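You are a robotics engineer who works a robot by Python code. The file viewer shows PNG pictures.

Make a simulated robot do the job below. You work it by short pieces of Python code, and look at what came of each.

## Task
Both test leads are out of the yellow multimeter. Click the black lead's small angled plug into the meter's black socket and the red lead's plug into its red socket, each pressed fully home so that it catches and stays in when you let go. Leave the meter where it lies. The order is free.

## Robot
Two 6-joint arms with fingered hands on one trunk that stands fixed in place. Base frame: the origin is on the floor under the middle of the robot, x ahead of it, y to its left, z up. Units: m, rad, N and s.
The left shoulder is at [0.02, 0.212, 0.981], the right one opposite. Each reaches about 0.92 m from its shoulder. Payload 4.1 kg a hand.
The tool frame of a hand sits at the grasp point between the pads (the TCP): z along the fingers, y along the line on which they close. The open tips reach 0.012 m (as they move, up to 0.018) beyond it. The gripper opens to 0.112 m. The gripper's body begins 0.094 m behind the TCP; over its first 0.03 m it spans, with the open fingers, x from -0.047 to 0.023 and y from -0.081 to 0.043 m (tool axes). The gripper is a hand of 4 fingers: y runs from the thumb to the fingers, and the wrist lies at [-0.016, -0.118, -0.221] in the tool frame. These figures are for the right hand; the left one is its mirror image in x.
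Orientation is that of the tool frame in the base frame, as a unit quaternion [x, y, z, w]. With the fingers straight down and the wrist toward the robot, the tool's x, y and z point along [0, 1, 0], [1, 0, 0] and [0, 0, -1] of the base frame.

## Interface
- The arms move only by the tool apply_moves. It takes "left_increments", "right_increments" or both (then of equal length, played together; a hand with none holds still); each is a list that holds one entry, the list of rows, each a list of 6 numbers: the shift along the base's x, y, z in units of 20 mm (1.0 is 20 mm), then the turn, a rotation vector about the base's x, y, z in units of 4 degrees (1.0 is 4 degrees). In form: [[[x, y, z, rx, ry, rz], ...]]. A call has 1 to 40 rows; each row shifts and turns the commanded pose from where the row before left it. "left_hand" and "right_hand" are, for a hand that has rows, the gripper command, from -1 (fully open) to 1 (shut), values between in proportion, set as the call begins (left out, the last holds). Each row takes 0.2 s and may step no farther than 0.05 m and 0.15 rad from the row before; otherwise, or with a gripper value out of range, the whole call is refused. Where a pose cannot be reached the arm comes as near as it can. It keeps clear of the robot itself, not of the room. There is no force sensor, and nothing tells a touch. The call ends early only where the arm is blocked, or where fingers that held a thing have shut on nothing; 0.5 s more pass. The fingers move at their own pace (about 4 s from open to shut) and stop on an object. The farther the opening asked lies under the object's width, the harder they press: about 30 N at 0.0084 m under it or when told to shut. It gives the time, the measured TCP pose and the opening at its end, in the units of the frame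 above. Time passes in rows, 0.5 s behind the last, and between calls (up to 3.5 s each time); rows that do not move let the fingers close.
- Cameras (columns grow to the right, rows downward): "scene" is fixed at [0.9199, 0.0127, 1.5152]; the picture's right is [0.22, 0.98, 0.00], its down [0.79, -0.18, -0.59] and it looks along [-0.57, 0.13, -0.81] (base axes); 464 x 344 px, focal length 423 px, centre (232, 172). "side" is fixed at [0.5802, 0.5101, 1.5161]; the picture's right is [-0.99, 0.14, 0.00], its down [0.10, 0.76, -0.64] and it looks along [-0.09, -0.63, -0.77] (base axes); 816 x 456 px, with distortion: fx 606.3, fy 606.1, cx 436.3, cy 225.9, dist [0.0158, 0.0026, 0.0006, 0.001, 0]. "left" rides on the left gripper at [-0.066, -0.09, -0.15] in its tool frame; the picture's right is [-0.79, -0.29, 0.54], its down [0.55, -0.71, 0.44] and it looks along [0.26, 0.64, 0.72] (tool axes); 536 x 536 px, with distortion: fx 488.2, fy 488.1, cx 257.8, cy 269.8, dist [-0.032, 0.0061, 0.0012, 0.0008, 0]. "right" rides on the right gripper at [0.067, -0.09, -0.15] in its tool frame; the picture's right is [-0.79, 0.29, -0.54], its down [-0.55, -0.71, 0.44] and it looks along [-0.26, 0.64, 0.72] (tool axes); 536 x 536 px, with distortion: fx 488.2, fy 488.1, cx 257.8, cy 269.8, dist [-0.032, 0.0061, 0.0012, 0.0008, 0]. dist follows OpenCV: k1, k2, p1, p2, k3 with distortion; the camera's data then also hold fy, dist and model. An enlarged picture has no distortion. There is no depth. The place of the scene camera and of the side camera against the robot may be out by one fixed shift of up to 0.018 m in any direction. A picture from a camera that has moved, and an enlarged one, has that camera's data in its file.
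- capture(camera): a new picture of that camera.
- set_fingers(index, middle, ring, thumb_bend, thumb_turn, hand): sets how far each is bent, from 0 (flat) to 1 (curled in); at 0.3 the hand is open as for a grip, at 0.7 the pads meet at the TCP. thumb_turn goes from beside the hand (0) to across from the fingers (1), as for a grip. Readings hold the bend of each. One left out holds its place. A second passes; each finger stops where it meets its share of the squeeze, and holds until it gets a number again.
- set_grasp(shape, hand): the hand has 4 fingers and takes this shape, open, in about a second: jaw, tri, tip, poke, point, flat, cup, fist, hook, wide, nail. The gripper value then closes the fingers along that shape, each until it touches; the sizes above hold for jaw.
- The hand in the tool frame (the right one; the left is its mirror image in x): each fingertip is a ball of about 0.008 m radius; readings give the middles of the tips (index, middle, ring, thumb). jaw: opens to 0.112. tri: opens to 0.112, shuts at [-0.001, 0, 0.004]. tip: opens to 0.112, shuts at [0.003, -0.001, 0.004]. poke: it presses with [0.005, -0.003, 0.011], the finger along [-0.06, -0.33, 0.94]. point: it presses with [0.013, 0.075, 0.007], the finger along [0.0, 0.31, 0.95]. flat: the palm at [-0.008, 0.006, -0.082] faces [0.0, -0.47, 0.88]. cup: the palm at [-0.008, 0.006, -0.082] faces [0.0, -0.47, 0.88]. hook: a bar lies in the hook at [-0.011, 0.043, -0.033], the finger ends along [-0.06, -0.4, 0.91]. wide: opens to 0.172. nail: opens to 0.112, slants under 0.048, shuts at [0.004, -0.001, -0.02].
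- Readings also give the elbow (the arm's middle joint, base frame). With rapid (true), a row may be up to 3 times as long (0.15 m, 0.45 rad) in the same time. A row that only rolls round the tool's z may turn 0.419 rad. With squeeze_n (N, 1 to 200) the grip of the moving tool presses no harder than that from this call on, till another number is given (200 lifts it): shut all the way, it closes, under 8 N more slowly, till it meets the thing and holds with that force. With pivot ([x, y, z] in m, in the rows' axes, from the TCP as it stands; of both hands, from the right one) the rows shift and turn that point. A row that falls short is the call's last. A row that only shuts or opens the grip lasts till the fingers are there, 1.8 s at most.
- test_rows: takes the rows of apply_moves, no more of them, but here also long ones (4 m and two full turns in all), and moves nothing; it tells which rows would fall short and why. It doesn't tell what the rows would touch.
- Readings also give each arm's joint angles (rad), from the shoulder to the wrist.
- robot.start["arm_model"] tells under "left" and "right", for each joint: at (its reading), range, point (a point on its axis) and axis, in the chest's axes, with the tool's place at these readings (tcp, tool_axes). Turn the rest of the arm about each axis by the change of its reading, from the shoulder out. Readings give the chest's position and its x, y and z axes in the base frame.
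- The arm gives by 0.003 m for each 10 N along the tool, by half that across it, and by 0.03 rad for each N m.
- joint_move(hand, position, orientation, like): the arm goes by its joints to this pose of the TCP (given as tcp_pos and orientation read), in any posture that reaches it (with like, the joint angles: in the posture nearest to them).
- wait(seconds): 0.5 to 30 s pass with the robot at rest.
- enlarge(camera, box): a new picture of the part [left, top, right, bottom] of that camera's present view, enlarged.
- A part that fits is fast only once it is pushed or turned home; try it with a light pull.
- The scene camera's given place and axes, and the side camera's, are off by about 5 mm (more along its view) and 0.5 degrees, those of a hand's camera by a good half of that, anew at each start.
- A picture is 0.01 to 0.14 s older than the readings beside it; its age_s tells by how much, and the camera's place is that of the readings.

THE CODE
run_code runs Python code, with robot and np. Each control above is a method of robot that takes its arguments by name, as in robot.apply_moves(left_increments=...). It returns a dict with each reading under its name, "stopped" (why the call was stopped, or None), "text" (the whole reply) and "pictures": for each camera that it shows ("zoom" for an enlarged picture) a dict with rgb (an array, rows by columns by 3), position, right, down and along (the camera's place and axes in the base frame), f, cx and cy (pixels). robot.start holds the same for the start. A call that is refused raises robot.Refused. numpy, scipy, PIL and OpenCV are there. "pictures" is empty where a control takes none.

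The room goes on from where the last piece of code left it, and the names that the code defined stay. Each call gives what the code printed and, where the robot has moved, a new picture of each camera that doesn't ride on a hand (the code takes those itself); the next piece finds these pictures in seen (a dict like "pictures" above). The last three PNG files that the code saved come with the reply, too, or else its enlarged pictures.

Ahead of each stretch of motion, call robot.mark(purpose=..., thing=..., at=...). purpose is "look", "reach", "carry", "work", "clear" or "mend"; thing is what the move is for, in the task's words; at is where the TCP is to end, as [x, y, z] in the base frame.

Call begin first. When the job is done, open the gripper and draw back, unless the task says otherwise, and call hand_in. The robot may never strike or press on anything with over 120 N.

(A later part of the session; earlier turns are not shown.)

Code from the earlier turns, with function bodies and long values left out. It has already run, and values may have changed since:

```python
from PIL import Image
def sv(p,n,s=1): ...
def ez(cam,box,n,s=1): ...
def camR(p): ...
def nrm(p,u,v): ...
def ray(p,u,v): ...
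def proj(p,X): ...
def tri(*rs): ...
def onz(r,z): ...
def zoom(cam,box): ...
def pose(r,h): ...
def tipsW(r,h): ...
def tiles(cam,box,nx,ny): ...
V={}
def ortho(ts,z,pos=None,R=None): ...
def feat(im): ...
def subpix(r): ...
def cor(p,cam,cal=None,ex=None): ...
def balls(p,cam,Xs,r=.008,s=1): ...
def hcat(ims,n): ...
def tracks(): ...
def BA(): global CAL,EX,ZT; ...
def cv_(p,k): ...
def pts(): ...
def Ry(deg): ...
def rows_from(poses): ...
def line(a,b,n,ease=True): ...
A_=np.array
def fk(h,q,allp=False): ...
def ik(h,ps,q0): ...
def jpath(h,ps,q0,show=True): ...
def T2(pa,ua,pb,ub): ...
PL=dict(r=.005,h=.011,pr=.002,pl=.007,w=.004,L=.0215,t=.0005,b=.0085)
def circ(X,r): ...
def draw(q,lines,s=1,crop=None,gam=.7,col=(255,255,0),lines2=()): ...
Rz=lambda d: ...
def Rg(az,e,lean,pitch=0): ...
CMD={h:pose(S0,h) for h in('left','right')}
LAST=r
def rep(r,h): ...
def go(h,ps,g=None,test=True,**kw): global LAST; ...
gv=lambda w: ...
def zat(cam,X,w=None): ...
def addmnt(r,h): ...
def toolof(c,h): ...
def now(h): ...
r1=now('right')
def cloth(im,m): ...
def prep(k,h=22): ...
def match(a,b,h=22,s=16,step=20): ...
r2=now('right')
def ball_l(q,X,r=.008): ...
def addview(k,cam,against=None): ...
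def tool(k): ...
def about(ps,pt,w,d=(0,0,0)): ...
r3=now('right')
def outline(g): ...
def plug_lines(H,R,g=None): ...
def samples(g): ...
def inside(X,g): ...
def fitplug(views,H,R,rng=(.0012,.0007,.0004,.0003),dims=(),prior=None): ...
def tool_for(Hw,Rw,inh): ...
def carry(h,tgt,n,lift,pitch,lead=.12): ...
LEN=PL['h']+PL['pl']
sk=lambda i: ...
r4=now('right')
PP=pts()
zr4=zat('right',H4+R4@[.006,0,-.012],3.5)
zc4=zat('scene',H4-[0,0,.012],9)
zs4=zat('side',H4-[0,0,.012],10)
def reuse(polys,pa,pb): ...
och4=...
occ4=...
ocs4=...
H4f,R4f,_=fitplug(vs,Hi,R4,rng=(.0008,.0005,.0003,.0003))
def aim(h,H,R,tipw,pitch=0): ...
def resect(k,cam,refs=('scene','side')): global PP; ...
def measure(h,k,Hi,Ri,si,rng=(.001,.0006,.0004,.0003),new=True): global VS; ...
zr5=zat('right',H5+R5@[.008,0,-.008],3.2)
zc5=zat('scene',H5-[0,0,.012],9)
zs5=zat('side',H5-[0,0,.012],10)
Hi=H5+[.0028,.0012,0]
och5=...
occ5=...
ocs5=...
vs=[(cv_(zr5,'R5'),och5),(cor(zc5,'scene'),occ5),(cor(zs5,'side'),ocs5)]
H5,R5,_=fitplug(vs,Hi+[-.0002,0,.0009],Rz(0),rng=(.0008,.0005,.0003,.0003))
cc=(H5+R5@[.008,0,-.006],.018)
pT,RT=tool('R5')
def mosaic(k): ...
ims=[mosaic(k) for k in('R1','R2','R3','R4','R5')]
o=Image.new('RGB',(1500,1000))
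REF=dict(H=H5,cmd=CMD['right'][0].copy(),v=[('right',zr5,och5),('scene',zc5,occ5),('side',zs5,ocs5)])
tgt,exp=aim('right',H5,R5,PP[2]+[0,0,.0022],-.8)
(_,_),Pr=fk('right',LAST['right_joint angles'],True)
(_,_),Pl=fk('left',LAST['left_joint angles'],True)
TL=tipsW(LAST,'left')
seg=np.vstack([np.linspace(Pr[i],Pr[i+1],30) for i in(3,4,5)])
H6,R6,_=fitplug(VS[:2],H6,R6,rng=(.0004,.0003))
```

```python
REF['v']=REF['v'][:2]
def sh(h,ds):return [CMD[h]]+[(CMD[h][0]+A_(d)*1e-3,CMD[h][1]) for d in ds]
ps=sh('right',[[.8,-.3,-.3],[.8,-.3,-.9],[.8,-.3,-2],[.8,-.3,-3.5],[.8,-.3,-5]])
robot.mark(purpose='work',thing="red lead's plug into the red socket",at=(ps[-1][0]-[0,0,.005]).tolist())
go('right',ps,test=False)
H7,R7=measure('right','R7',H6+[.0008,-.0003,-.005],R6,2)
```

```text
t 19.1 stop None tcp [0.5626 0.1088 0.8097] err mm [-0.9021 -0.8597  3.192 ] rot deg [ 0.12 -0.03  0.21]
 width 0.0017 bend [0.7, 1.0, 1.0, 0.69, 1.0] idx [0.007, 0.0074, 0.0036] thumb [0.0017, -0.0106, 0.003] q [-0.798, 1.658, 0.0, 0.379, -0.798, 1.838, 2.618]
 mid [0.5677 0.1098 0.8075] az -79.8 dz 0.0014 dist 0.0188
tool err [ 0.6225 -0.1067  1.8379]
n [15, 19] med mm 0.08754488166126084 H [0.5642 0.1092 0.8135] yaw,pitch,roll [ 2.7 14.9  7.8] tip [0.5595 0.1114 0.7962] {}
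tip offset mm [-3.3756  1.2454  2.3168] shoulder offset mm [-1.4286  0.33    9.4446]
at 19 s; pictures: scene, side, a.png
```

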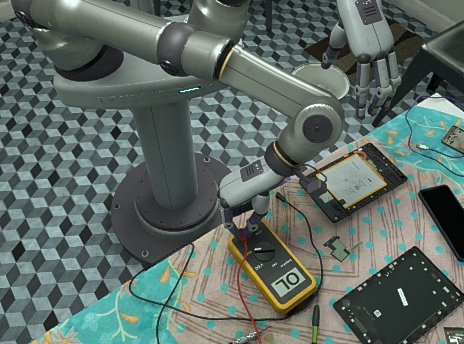

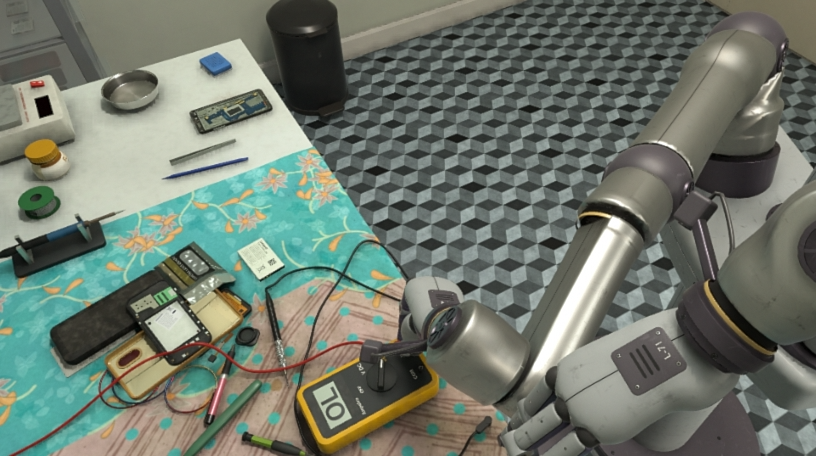

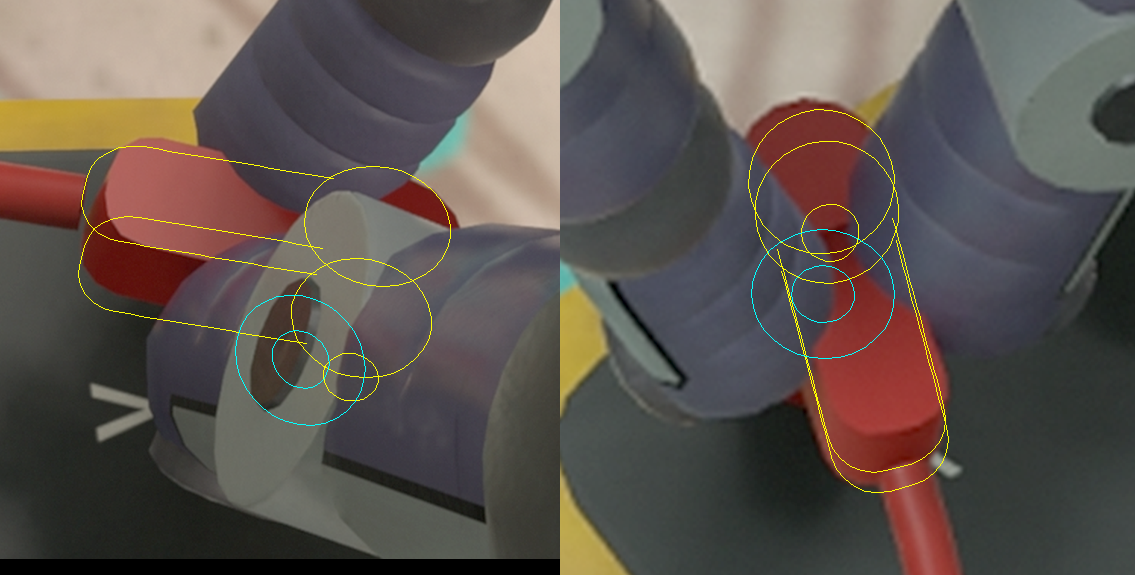

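```python
def show(H,R,si,n='a.png'):
    cc=(H+R@[.006,0,-.008],.02)
    hcat([draw(q,plug_lines(H,R),400/(.02*q['f']/np.linalg.norm(H-q['position'])),cc,lines2=sk(si)) for (q,_) in VS],n)
    print('tip offset mm',(H-R[:,2]*LEN-PP[si])*1e3,'shoulder',(H-R[:,2]*PL['h']-PP[si])*1e3)
H7,R7,_=fitplug(VS,H6+[.0002,-.001,-.0019],Rz(7),rng=(.001,.0007,.0004,.0003,.0003))
show(H7,R7,2)
print(PP[2],PP[3])
```

```text
n [31, 43] med mm 0.04502437240491183 H [0.5621 0.1091 0.812 ] yaw,pitch,roll [ 5.1  2.3 -2. ] tip [0.5614 0.1084 0.7938] {}
tip offset mm [-1.4198 -1.7811 -0.0003] shoulder [-1.1457 -1.495   7.4346]
[0.5629 0.1102 0.7938] [0.5504 0.1397 0.7938]
at 19 s; pictures: a.png
```

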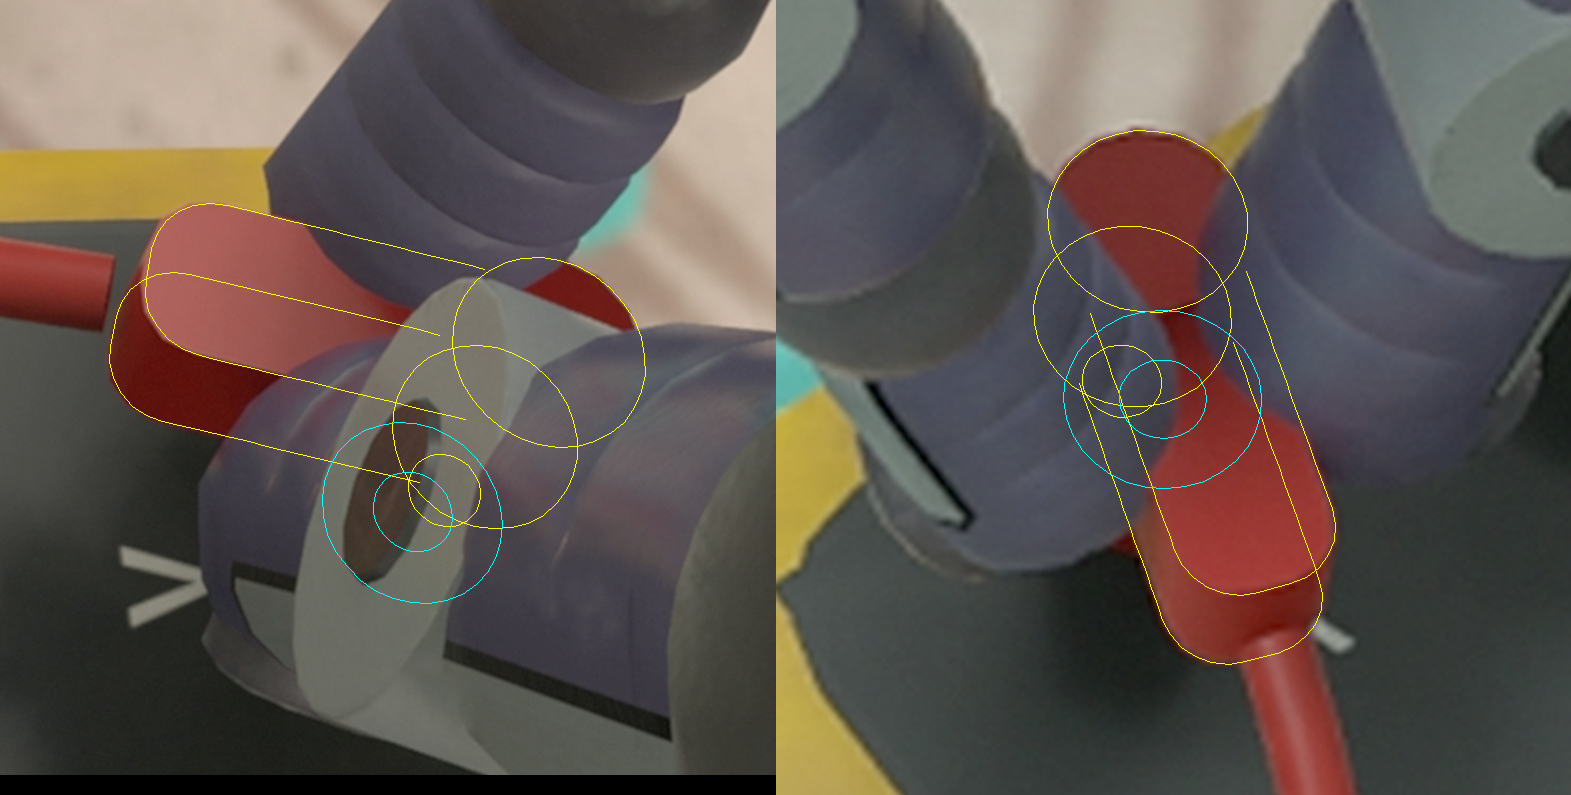

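```python
print(LAST['right_fingertips'])
ps=sh('right',[[0,0,2],[0,0,4],[.7,.9,5],[1.4,1.8,5]])
robot.mark(purpose='mend',thing="red lead's plug off the socket's rim",at=ps[-1][0].tolist())
go('right',ps,test=False);print(LAST['right_fingertips'])
BOX=[160,290,320,450]
a0=zoom('right',BOX)
LAST=robot.wait(seconds=1.5);rep(LAST,'right');print(LAST['right_fingertips'])
a1=zoom('right',BOX)
hcat([draw(a0,[],1.5),draw(a1,[],1.5)],'b.png')
```

```text
[[0.007, 0.0074, 0.0036], [-0.0121, -0.0202, -0.054], [-0.028, -0.0242, -0.0627], [0.0017, -0.0106, 0.003]]
t 20.0 stop None tcp [0.5618 0.1089 0.8109] err mm [-3.1021 -2.5597 -0.608 ] rot deg [0.15 0.2  0.1 ]
 width 0.0017 bend [0.7, 1.0, 1.0, 0.69, 1.0] idx [0.007, 0.0074, 0.0036] thumb [-0.0014, -0.0082, 0.0027] q [-0.799, 1.656, 0.0, 0.377, -0.796, 1.841, 2.616]
 mid [0.5653 0.1088 0.8085] az -68.0 dz 0.0017 dist 0.0177
[[0.007, 0.0074, 0.0036], [-0.0121, -0.0202, -0.054], [-0.028, -0.0242, -0.0627], [-0.0014, -0.0082, 0.0027]]
t 21.5 stop None tcp [0.5618 0.1089 0.8111] err mm [-3.1021 -2.5597 -0.408 ] rot deg [0.15 0.2  0.1 ]
 width 0.0017 bend [0.7, 1.0, 1.0, 0.69, 1.0] idx [0.007, 0.0074, 0.0036] thumb [-0.0004, -0.009, 0.0028] q [-0.799, 1.656, 0.0, 0.377, -0.796, 1.841, 2.616]
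 mid [0.5658 0.1092 0.8087] az -72.0 dz 0.0016 dist 0.018
[[0.007, 0.0074, 0.0036], [-0.0121, -0.0202, -0.054], [-0.028, -0.0242, -0.0627], [-0.0004, -0.009, 0.0028]]
at 22 s; pictures: scene, side, b.png
```

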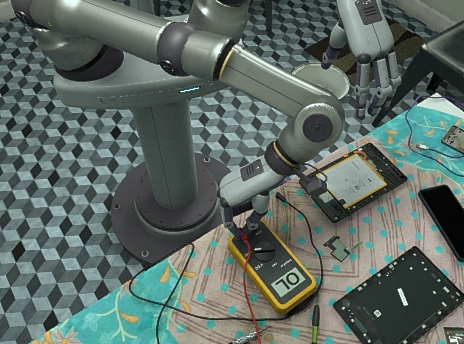

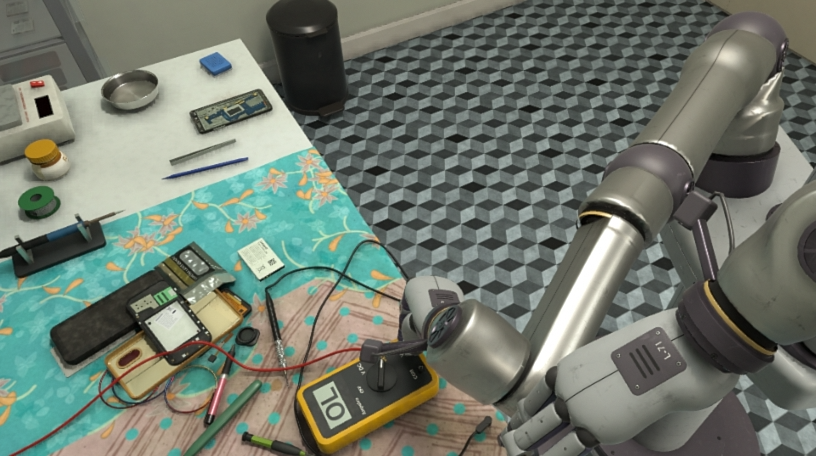

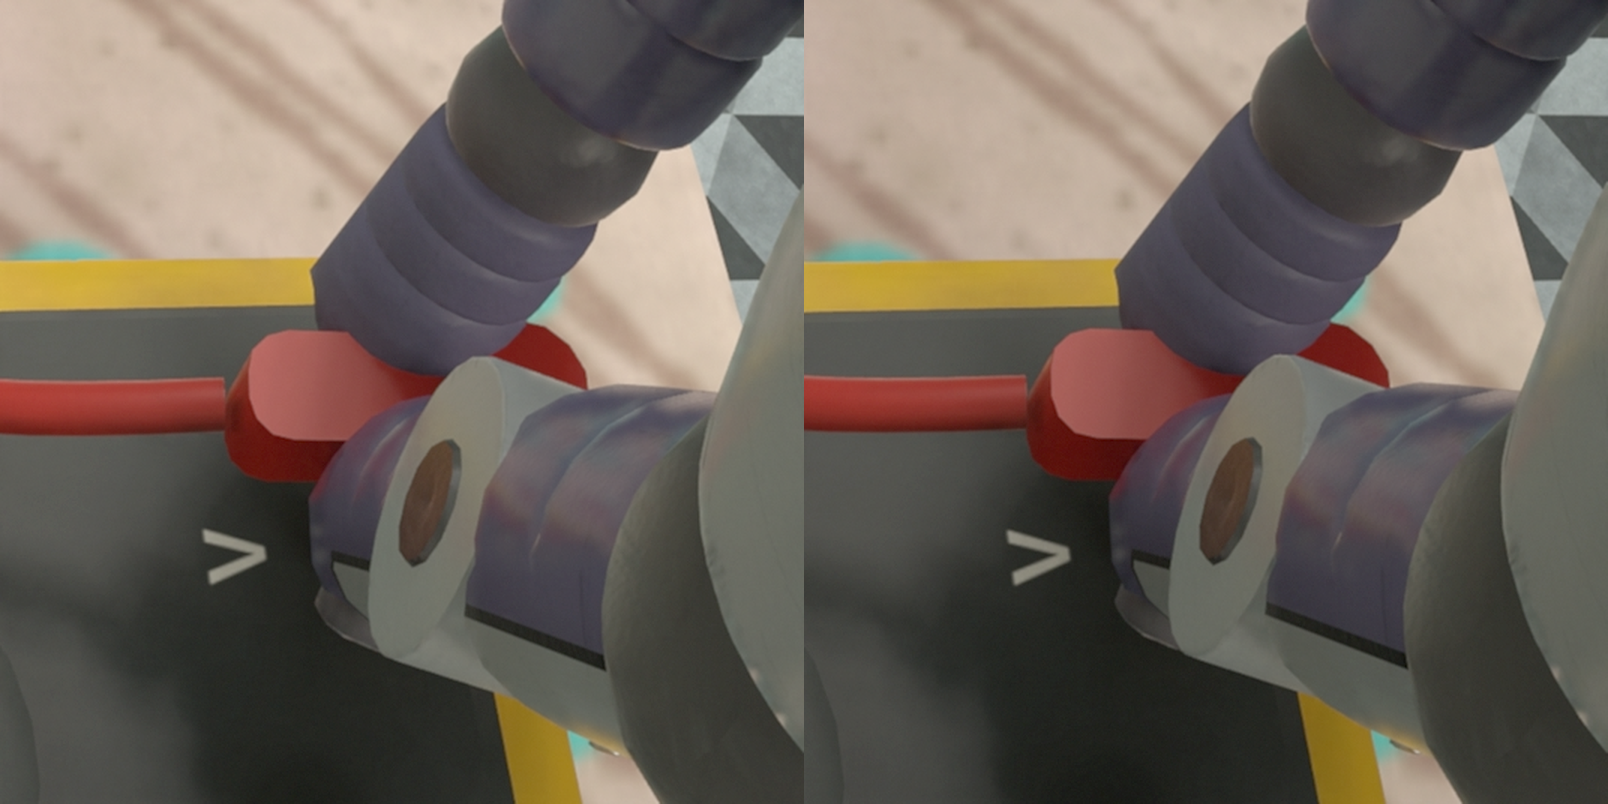

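```python
print(LAST['text'])
now('right')
resect('R8','right')
for k in('R4','R5','R6','R7','R8'):print(k,tool(k)[0],toolof(V[k]['t'][0],'right')[0])
pT,RT=tool('R4');vs4=[(cv_(zr4,'R4'),och4),(cor(zc4,'scene'),occ4),(cor(zs4,'side'),ocs4)]
H4f,R4f,_=fitplug(vs4,H4f,R4f,rng=(.0006,.0004,.0003));INH=(RT.T@(H4f-pT),RT.T@R4f)
pT,RT=tool('R8')
REF=dict(H=H4f,cmd=CMD['right'][0].copy(),v=[('right',zr4,och4),('scene',zc4,occ4)])
H8,R8=measure('right','R8',pT+RT@INH[0],RT@INH[1],2,new=False);show(H8,R8,2)
```

```text
time_s: 21.5
left_tcp_pos: [0.4295, 0.3193, 1.0045]
left_orientation: [0.632, 0.775, 0.0, 0.0]
left_grip_width: 0.1115
left_shape: jaw
left_bend: [0.3, 0.3, 0.3, 0.3, 0.97]
left_fingertips: [[-0.0118, 0.0635, 0.004], [0.0107, 0.0638, 0.0041], [0.0335, 0.0637, 0.0007], [-0.0002, -0.0634, 0.0027]]
left_joint angles: [-0.052, -0.059, 0.0, 2.328, -1.168, 0.471, 1.11]
left_elbow: [0.0334, 0.3378, 1.3322]
right_tcp_pos: [0.5618, 0.1089, 0.8111]
right_orientation: [0.992, -0.052, 0.116, 0.027]
right_grip_width: 0.0017
right_shape: tip
right_bend: [0.7, 1.0, 1.0, 0.69, 1.0]
right_fingertips: [[0.007, 0.0074, 0.0036], [-0.0121, -0.0202, -0.054], [-0.028, -0.0242, -0.0627], [-0.0004, -0.009, 0.0028]]
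right_joint angles: [-0.799, 1.656, 0.0, 0.377, -0.796, 1.841, 2.616]
right_elbow: [0.2735, 0.0567, 1.0068]
chest position: [-0.0002, -0.0003, 0.9809]
chest axes: [[1.0, 0.0, 0.0], [0.0, 1.0, 0.0], [0.0, 0.0, 1.0]]
t 21.5 stop None tcp [0.5634 0.1091 0.809 ] err mm [-1.4583 -2.3164 -2.5225] rot deg [0.16 0.26 0.11]
 width 0.0017 bend [0.7, 1.0, 1.0, 0.69, 1.0] idx [0.007, 0.0074, 0.0036] thumb [-0.0004, -0.009, 0.0028] q [-0.799, 1.656, 0.0, 0.377, -0.796, 1.841, 2.616]
 mid [0.5674 0.1094 0.8066] az -72.0 dz 0.0016 dist 0.018
R4 [0.5659 0.1114 0.818 ] [0.566  0.1115 0.8177]
R5 [0.5658 0.1117 0.8117] [0.5661 0.1114 0.8121]
R6 [0.5632 0.1103 0.8103] [0.5626 0.1101 0.8105]
R7 [0.5641 0.1095 0.8083] [0.5647 0.1103 0.8079]
R8 [0.5637 0.1096 0.8095] [0.5634 0.1091 0.809 ]
n [34, 37, 31] med mm 0.037085582618661704 H [0.5627 0.1091 0.821 ] yaw,pitch,roll [23.2  1.2  0.6] tip [0.5622 0.1091 0.8029] {}
tool err [-1.2435 -1.8993 -1.9785]
n [35, 35] med mm 0.03168347580794191 H [0.5606 0.1077 0.813 ] yaw,pitch,roll [18.1  2.5 -2.7] tip [0.5601 0.1067 0.7949] {}
tip offset mm [-2.7218 -3.4597  1.0439] shoulder offset mm [-2.5185 -3.0299  8.4742]
tip offset mm [-2.7218 -3.4597  1.0439] shoulder [-2.5185 -3.0299  8.4742]
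at 22 s; pictures: a.png
```

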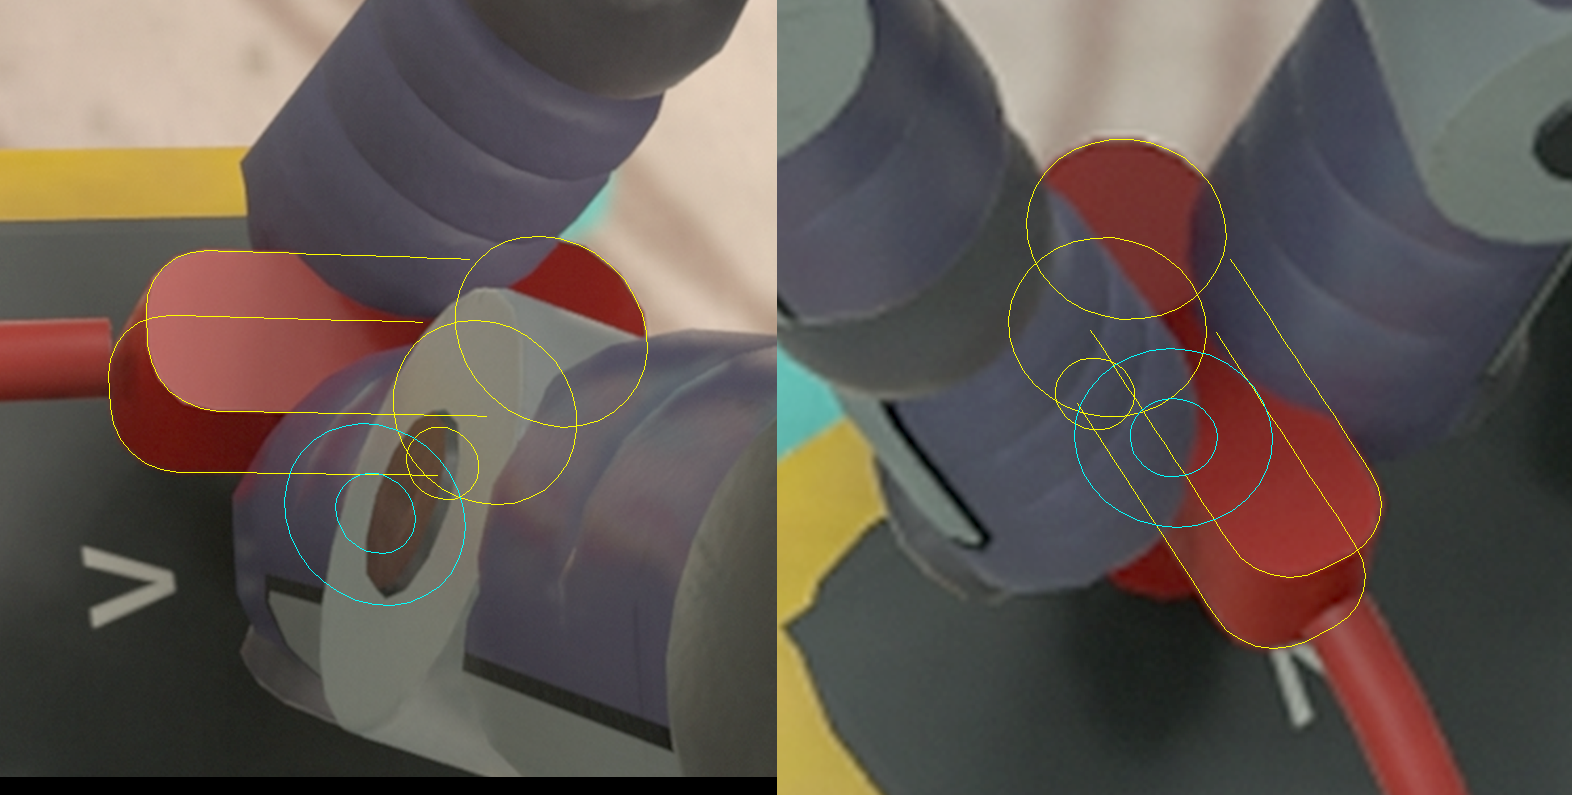

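```python
print(robot.test_rows(right_increments=[[[.035,.045,.05,0,0,0],[.035,.045,0,0,0,0],[.07,.09,0,0,0,0]]])['text'])
print(robot.test_rows(right_increments=[[[0,0,0,0,0,0]]])['text'])
print('CMD tips',CMD['right'][0]+A_(LAST['right_fingertips'])@CMD['right'][1].T)
pT,RT=tool('R8');print('actual tips',pT+A_(LAST['right_fingertips'])@RT.T)
print('read tips',tipsW(LAST,'right'))
```

```text
every row is in reach
right fingertips at the last pose, as now bent (base frame): [[0.572, 0.105, 0.81], [0.544, 0.137, 0.86], [0.526, 0.144, 0.865], [0.567, 0.122, 0.808]]
every row is in reach
right fingertips at the last pose, as now bent (base frame): [[0.569, 0.101, 0.809], [0.541, 0.134, 0.859], [0.523, 0.14, 0.864], [0.564, 0.118, 0.807]]
CMD tips [[0.5717 0.1032 0.81  ]
 [0.543  0.1364 0.8602]
 [0.5261 0.1425 0.8647]
 [0.5662 0.1202 0.8083]]
actual tips [[0.5704 0.1013 0.808 ]
 [0.5419 0.1343 0.8584]
 [0.525  0.1404 0.863 ]
 [0.5649 0.1184 0.8063]]
read tips [[0.5686 0.1006 0.8095]
 [0.54   0.1337 0.8599]
 [0.5231 0.1398 0.8645]
 [0.563  0.1177 0.8079]]
at 22 s; pictures: scene, side
```

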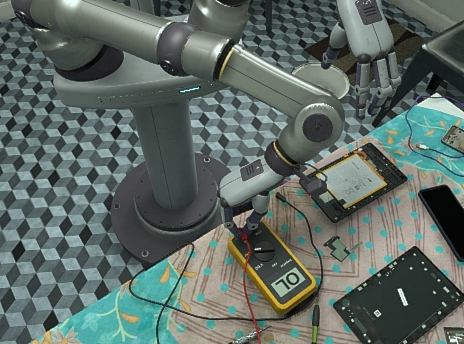

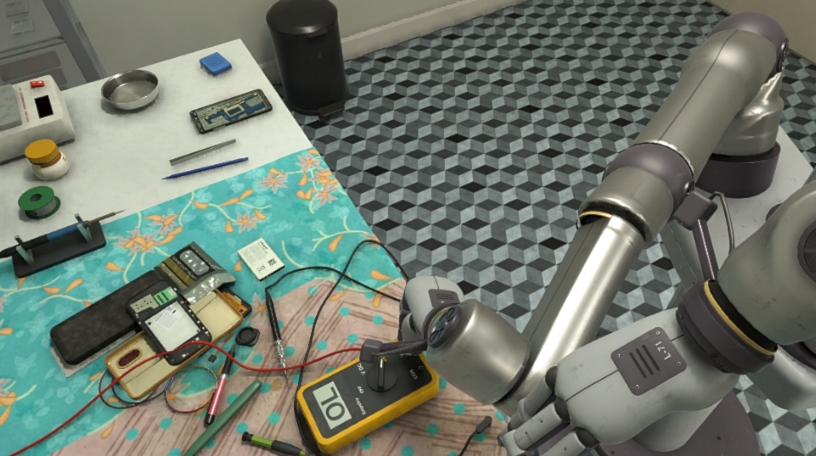

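```python
_rep=rep
def rep(r,h):
    _rep(r,h)
    ex=[l for l in r['text'].splitlines() if not l.startswith(('left_','right_','chest','time_s'))]
    if ex:print(' TEXT',ex)
REF=dict(H=H8,cmd=CMD['right'][0].copy(),v=[('right',VS[0][0],VS[0][1]),('scene',VS[1][0],VS[1][1])])
tipw=PP[2]+[0,0,.0018]
tgt,exp=aim('right',H8,R8,tipw,-.5)
tgt=about(tgt,tipw+(CMD['right'][0]-pT),[0,0,4]);exp=about(exp,tipw,[0,0,4])
robot.mark(purpose='mend',thing="red lead's plug back over the red socket",at=tgt[0].tolist())
go('right',line(CMD['right'],tgt,4));print(LAST['right_fingertips'])
H9,R9=measure('right','R9',*exp,2);show(H9,R9,2)
```

```text
t 22.7 stop None tcp [0.5639 0.1119 0.812 ] err mm [-2.9908 -2.2014 -0.6834] rot deg [ 0.11 -0.05 -0.15]
 width 0.0017 bend [0.7, 1.0, 1.0, 0.69, 1.0] idx [0.007, 0.0074, 0.0036] thumb [-0.0004, -0.009, 0.0028] q [-0.803, 1.44, 0.0, 0.848, -0.785, 1.573, 2.782]
 mid [0.568  0.1126 0.8098] az -68.5 dz 0.0008 dist 0.018
 TEXT ["right joints allow a turn about the tool's z of: [0.175, -2.269]"]
[[0.007, 0.0074, 0.0036], [-0.0121, -0.0202, -0.054], [-0.028, -0.0242, -0.0627], [-0.0004, -0.009, 0.0028]]
tool err [-1.1138 -0.9066 -2.4193]
n [34, 38] med mm 0.03295811548923624 H [0.563  0.111  0.8133] yaw,pitch,roll [21.1 -0.4 -0.6] tip [0.5632 0.1109 0.7951] {}
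tip offset mm [0.4212 0.6521 1.4299] shoulder offset mm [0.3495 0.7092 8.8749]
tip offset mm [0.4212 0.6521 1.4299] shoulder [0.3495 0.7092 8.8749]
at 23 s; pictures: scene, side, a.png
```

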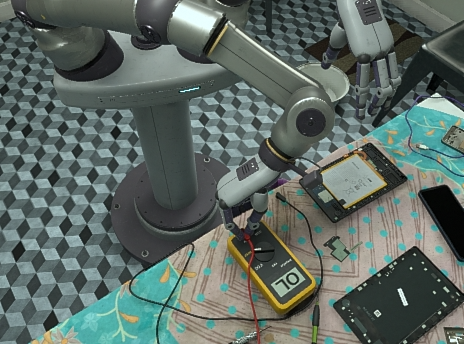

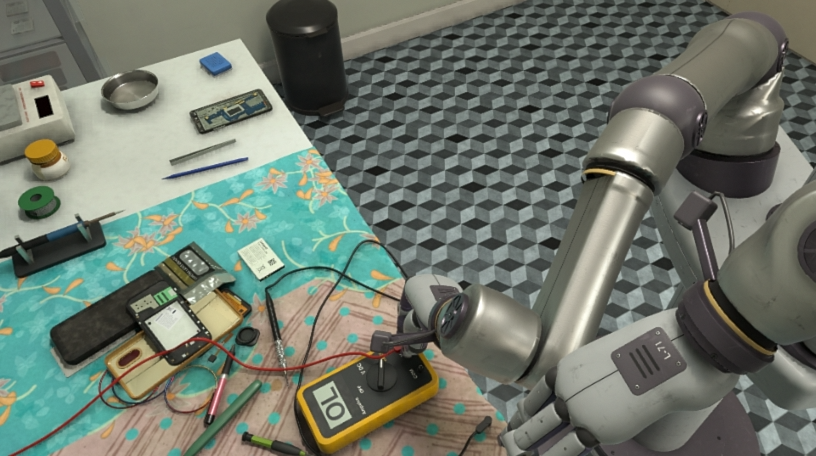

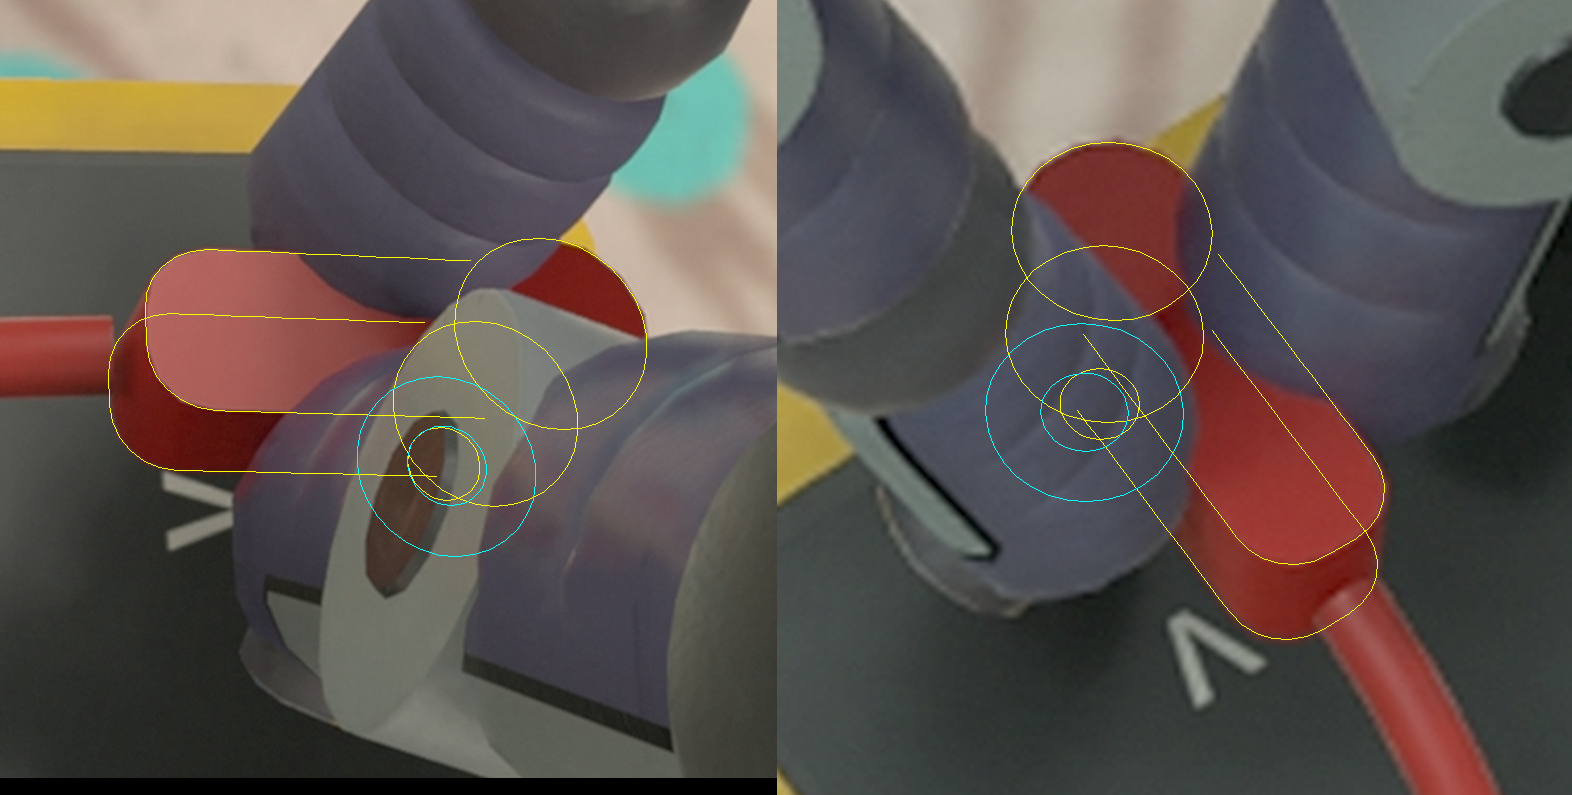

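```python
ps=sh('right',[[-.42,-.65,-.3],[-.42,-.65,-1],[-.42,-.65,-2.4],[-.42,-.65,-4]])
robot.mark(purpose='work',thing="red lead's plug into the red socket",at=(ps[-1][0]-[0,0,.006]).tolist())
go('right',ps,test=False);print(LAST['right_fingertips'])
def inh_of(k,H,R):
    pT,RT=tool(k);return RT.T@(H-pT),RT.T@R
def remeasure(h,k,kp,H,R,si):
    c=cv_(V[kp]['t'][0],kp);rel=((H-c['position'])@camR(c),camR(c).T@R)
    resect(k,h);c=cv_(V[k]['t'][0],k)
    print('tool moved mm',(tool(k)[0]-tool(kp)[0])*1e3)
    H,R=measure(h,k,c['position']+camR(c)@rel[0],camR(c)@rel[1],si,new=False);show(H,R,si);return H,R
H10,R10=remeasure('right','R10','R9',H9,R9,2)
```

```text
t 23.8 stop None tcp [0.5646 0.111  0.8081] err mm [-1.8708 -2.4514 -0.5834] rot deg [ 0.01 -0.16 -0.28]
 width 0.0017 bend [0.7, 1.0, 1.0, 0.69, 1.0] idx [0.007, 0.0074, 0.0036] thumb [-0.0004, -0.009, 0.0028] q [-0.803, 1.436, 0.0, 0.864, -0.787, 1.564, 2.791]
 mid [0.5687 0.1117 0.8059] az -68.6 dz 0.0009 dist 0.018
 TEXT ["right joints allow a turn about the tool's z of: [0.175, -2.269]"]
[[0.007, 0.0074, 0.0036], [-0.0121, -0.0202, -0.054], [-0.028, -0.0242, -0.0627], [-0.0004, -0.009, 0.0028]]
tool moved mm [-0.467  -1.0443 -2.3878]
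tool err [-1.1303 -1.3007 -0.8764]
n [33, 36] med mm 0.04062381251695649 H [0.5625 0.1099 0.811 ] yaw,pitch,roll [21.6 -1.1 -1. ] tip [0.563  0.1097 0.7929] {}
tip offset mm [ 0.2136 -0.5026 -0.8293] shoulder offset mm [ 0.0334 -0.4339  6.6137]
tip offset mm [ 0.2136 -0.5026 -0.8293] shoulder [ 0.0334 -0.4339  6.6137]
at 24 s; pictures: scene, side, a.png
```

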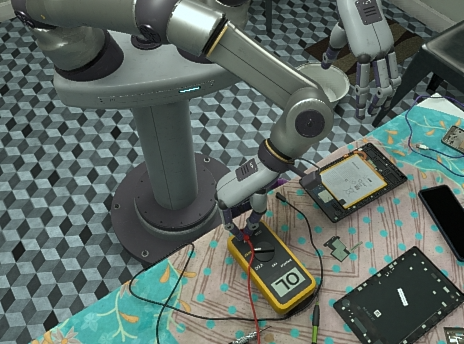

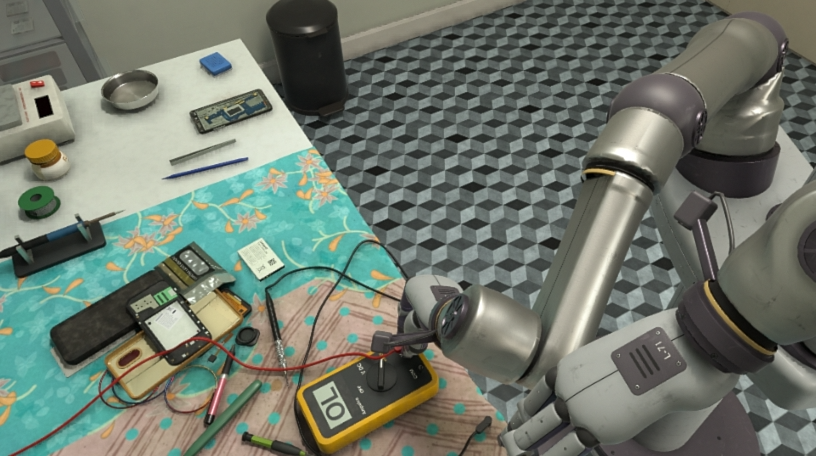

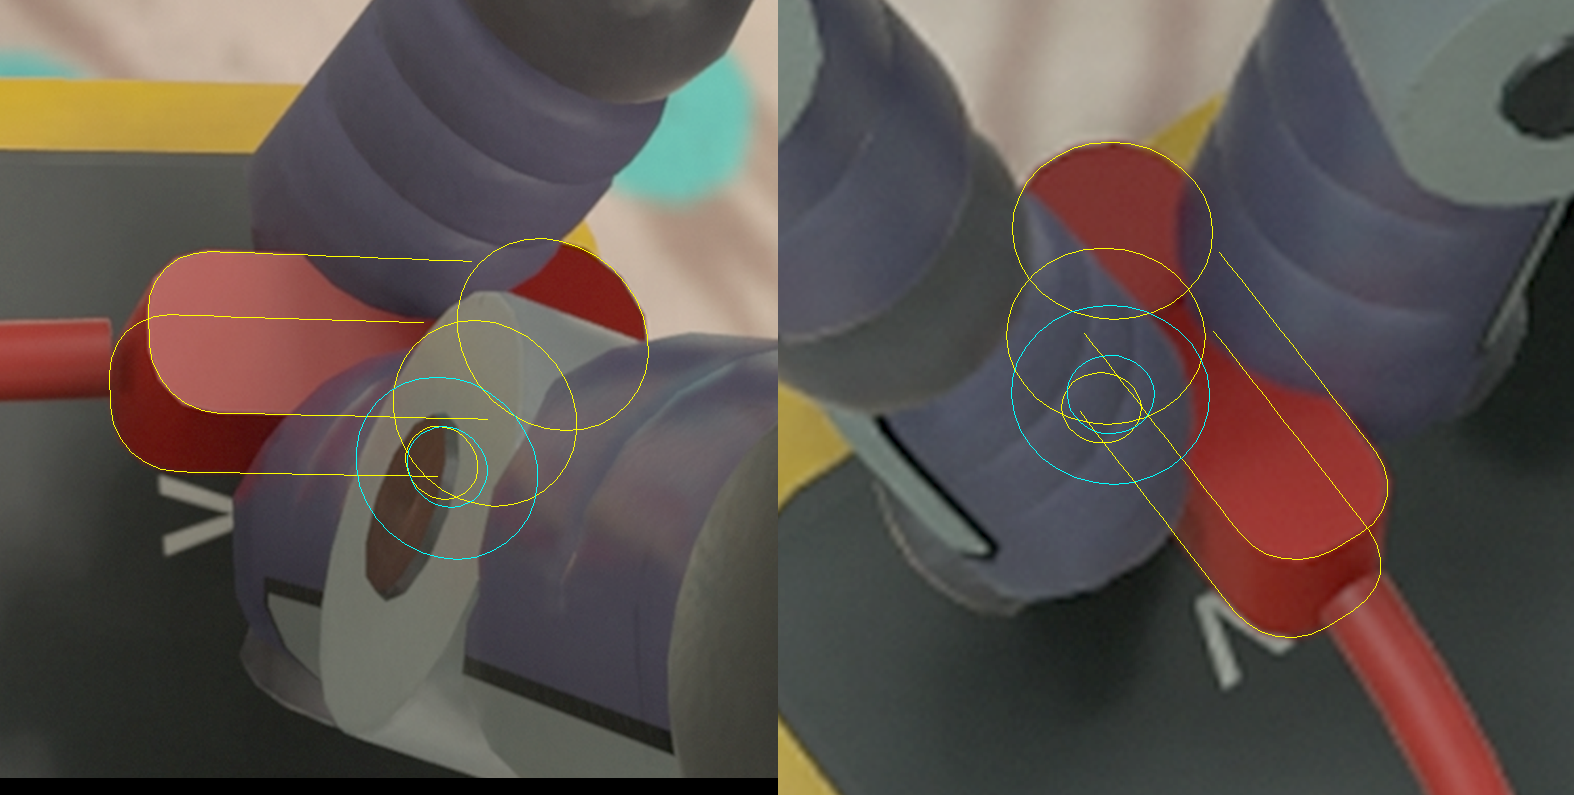

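```python
Q={'R4':[-0.785,1.473,0,0.689,-0.709,1.662,2.712],'R5':[-0.789,1.445,0,0.787,-0.724,1.597,2.782],'R6':[-0.801,1.644,0,0.403,-0.792,1.831,2.627],'R7':[-0.798,1.658,0,0.379,-0.798,1.838,2.618],'R8':[-0.799,1.656,0,0.377,-0.796,1.841,2.616],'R9':[-0.803,1.44,0,0.848,-0.785,1.573,2.782],'R10':[-0.803,1.436,0,0.864,-0.787,1.564,2.791]}
for k,q in Q.items():print(k,fk('right',q)[0]*1e3,tool(k)[0]*1e3,(fk('right',q)[0]-tool(k)[0])*1e3)
print(rows_from(ps))
print({k:v for k,v in LAST.items() if k not in('text','pictures') and not k.startswith('left')})
```

```text
R4 [564.3256 110.032  819.8529] [565.6972 111.5241 817.9811] [-1.3716 -1.492   1.8719]
R5 [564.1211 110.7942 812.9531] [565.5531 111.806  811.6883] [-1.4319 -1.0118  1.2648]
R6 [561.6121 109.8092 812.1771] [563.0251 110.4565 810.295 ] [-1.413  -0.6473  1.8822]
R7 [562.6683 108.5404 810.1681] [563.8798 109.5784 808.2609] [-1.2115 -1.038   1.9071]
R8 [562.1961 108.857  811.7943] [563.4637 109.6797 809.508 ] [-1.2676 -0.8227  2.2862]
R9 [564.5644 111.8016 811.8213] [565.8076 113.195  810.1948] [-1.2432 -1.3934  1.6265]
R10 [563.9477 111.3386 810.1573] [565.3406 112.1507 807.807 ] [-1.3929 -0.8121  2.3503]
[[-0.020999999999998797, -0.03249999999999989, -0.014999999999998348, 0.0, 0.0, 0.0], [0.0, 0.0, -0.035000000000001696, 0.0, 0.0, 0.0], [0.0, 0.0, -0.06999999999999784, 0.0, 0.0, 0.0], [0.0, 0.0, -0.08000000000000229, 0.0, 0.0, 0.0]]
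{'stopped': None, 'time_s': 23.8, 'right_tcp_pos': [0.5646, 0.111, 0.8081], 'right_orientation': [0.991, -0.025, 0.135, -0.007], 'right_grip_width': 0.0017, 'right_shape': 'tip', 'right_bend': [0.7, 1.0, 1.0, 0.69, 1.0], 'right_fingertips': [[0.007, 0.0074, 0.0036], [-0.0121, -0.0202, -0.054], [-0.028, -0.0242, -0.0627], [-0.0004, -0.009, 0.0028]], 'right_joint angles': [-0.803, 1.436, 0.0, 0.864, -0.787, 1.564, 2.791], 'right_elbow': [0.2831, 0.0367, 1.087], "right joints allow a turn about the tool's z of": [0.175, -2.269], 'chest position': [-0.0002, -0.0003, 0.9809], 'chest axes': [[1.0, 0.0, 0.0], [0.0, 1.0, 0.0], [0.0, 0.0, 1.0]]}
at 24 s; pictures: none, as the robot has not moved
```

```python
ps=sh('right',[[0,.3,-.8],[0,.4,-2.2],[0,.4,-4],[0,.4,-5.8],[0,.4,-7]])
robot.mark(purpose='work',thing="red lead's plug home in the red socket",at=ps[-1][0].tolist())
go('right',ps,test=False);print(LAST['right_fingertips'])
H11,R11=remeasure('right','R11','R10',H10,R10,2)
```

```text
t 25.0 stop None tcp [0.565  0.111  0.8062] err mm [-1.4708 -2.8514  4.5166] rot deg [ 0.1  -0.4  -0.15]
 width 0.0021 bend [0.71, 1.0, 1.0, 0.69, 1.0] idx [0.007, 0.0074, 0.0036] thumb [-0.0004, -0.009, 0.0028] q [-0.801, 1.443, 0.0, 0.862, -0.791, 1.559, 2.798]
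 mid [0.5691 0.1117 0.804 ] az -68.5 dz 0.0009 dist 0.018
 TEXT ["right joints allow a turn about the tool's z of: [0.175, -2.269]"]
[[0.007, 0.0074, 0.0036], [-0.0121, -0.0202, -0.054], [-0.028, -0.0242, -0.0627], [-0.0004, -0.009, 0.0028]]
tool moved mm [ 1.0589  0.489  -3.4662]
tool err [-0.1447 -1.2304  2.7208]
n [37, 37] med mm 0.02768161315811203 H [0.564  0.1109 0.8088] yaw,pitch,roll [21.2  4.8 -2.2] tip [0.5628 0.1097 0.7907] {}
tip offset mm [ 0.1031 -0.4761 -2.9372] shoulder offset mm [0.5758 0.0153 4.477 ]
tip offset mm [ 0.1031 -0.4761 -2.9372] shoulder [0.5758 0.0153 4.477 ]
at 25 s; pictures: scene, side, a.png
```

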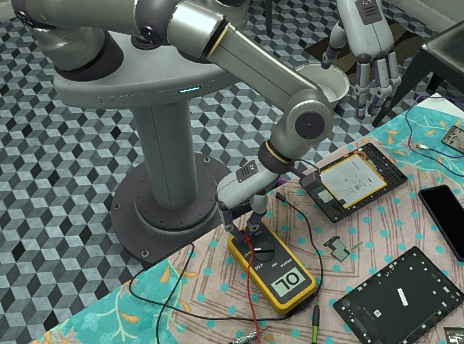

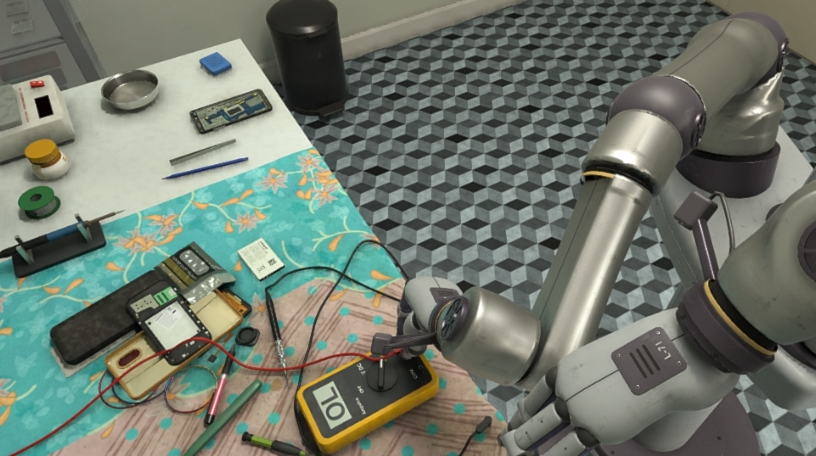

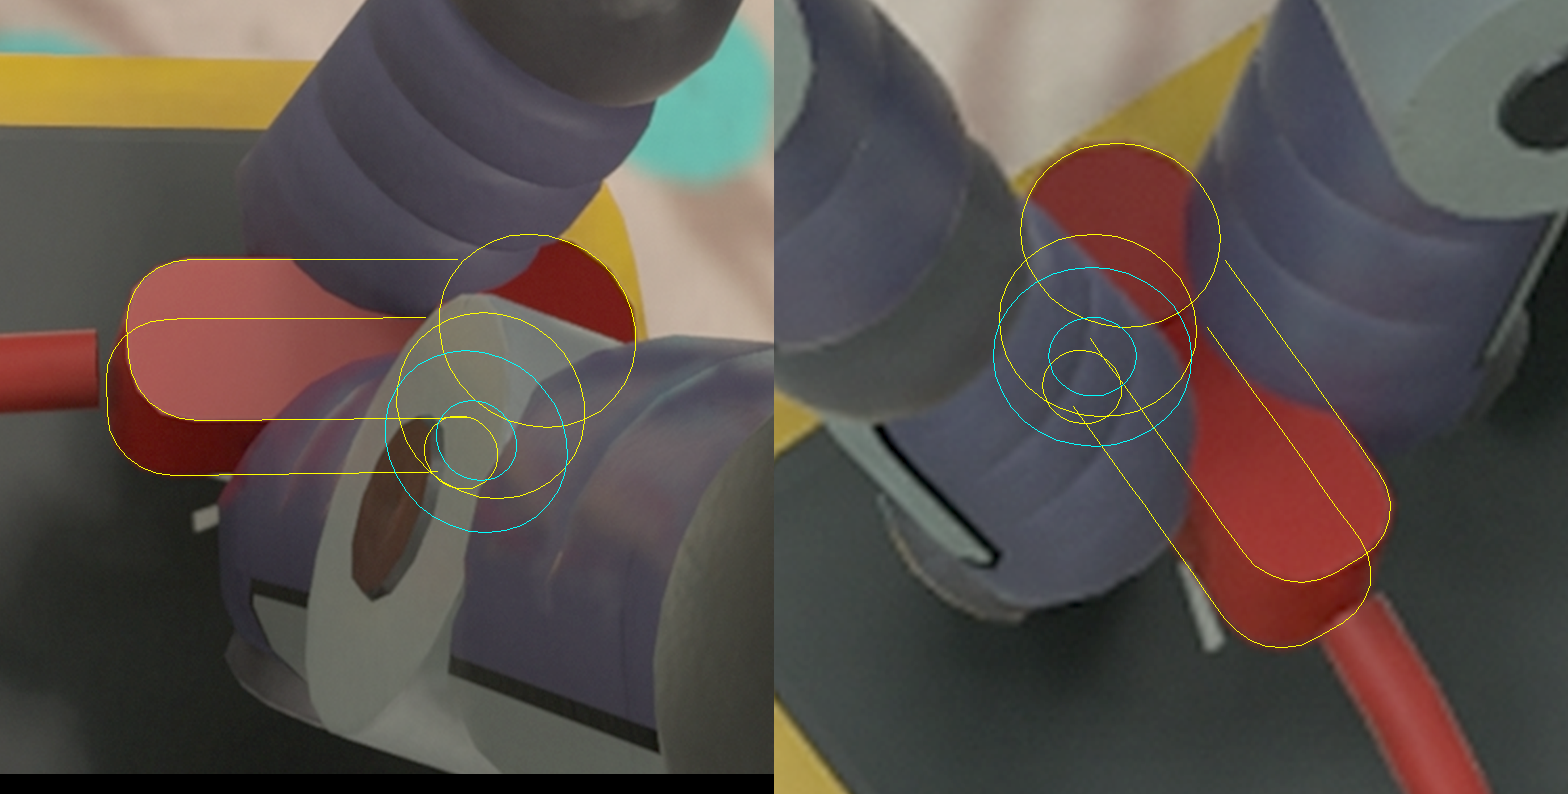

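```python
tip=H11-R11[:,2]*LEN;pT,RT=tool('R11');off=CMD['right'][0]-pT
ay=Rz(21)[:,1];ax=Rz(21)[:,0]
t1=about(CMD['right'],tip+off,-3.5*ay,-.0004*ax+[0,0,-.0008])
t2=(t1[0]+[0,0,-.0035],t1[1])
ps=line(CMD['right'],t1,3,0)+line(t1,t2,3,0)[1:]
jpath('right',[(p-off+[-.0013,-.001,.002],R) for p,R in ps],LAST['right_joint angles'])
robot.mark(purpose='work',thing="red lead's plug home in the red socket",at=ps[-1][0].tolist())
go('right',ps);print(LAST['right_fingertips'])
H12,R12=remeasure('right','R12','R11',H11,R11,2)
```

```text
[0.565  0.1116 0.8064] -92 [-0.8   1.45  0.85 -0.79  1.56  2.78] 0.0 
[0.5646 0.1115 0.8062] -92 [-0.8   1.42  0.91 -0.8   1.53  2.82] 0.0 
[0.5643 0.1113 0.806 ] -92 [-0.8   1.4   0.96 -0.81  1.5   2.86] 0.0 
[0.5639 0.1112 0.8058] -92 [-0.81  1.39  1.01 -0.82  1.47  2.9 ] 0.0 
[0.5639 0.1112 0.8047] -92 [-0.81  1.39  1.01 -0.82  1.46  2.9 ] 0.0 
[0.5639 0.1112 0.8035] -92 [-0.81  1.39  1.01 -0.82  1.46  2.9 ] 0.0 
[0.5639 0.1112 0.8023] -92 [-0.81  1.39  1.01 -0.82  1.46  2.9 ] 0.0 
t 26.6 stop None tcp [0.5636 0.1115 0.802 ] err mm [-1.7087 -1.9052  4.3799] rot deg [ 0.02 -0.07  0.1 ]
 width 0.0022 bend [0.71, 1.0, 1.0, 0.69, 1.0] idx [0.007, 0.0074, 0.0036] thumb [0.0006, -0.0092, 0.0021] q [-0.805, 1.386, 0.0, 1.023, -0.826, 1.452, 2.906]
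 mid [0.5681 0.1123 0.8006] az -70.7 dz -0.0001 dist 0.0179
 TEXT ["right joints allow a turn about the tool's z of: [0.349, -2.094]"]
[[0.007, 0.0074, 0.0036], [-0.0121, -0.0202, -0.054], [-0.028, -0.0242, -0.0627], [0.0006, -0.0092, 0.0021]]
tool moved mm [-0.9863 -0.5908 -3.7865]
tool err [-0.0576 -1.5563  3.0838]
n [32, 38] med mm 0.023796189596045257 H [0.5631 0.1105 0.8049] yaw,pitch,roll [20.3  3.  -2.5] tip [0.5625 0.1094 0.7868] {}
tip offset mm [-0.1492 -0.651  -6.5177] shoulder offset mm [ 0.1017 -0.2181  0.911 ]
tip offset mm [-0.1492 -0.651  -6.5177] shoulder [ 0.1017 -0.2181  0.911 ]
at 27 s; pictures: scene, side, a.png
```

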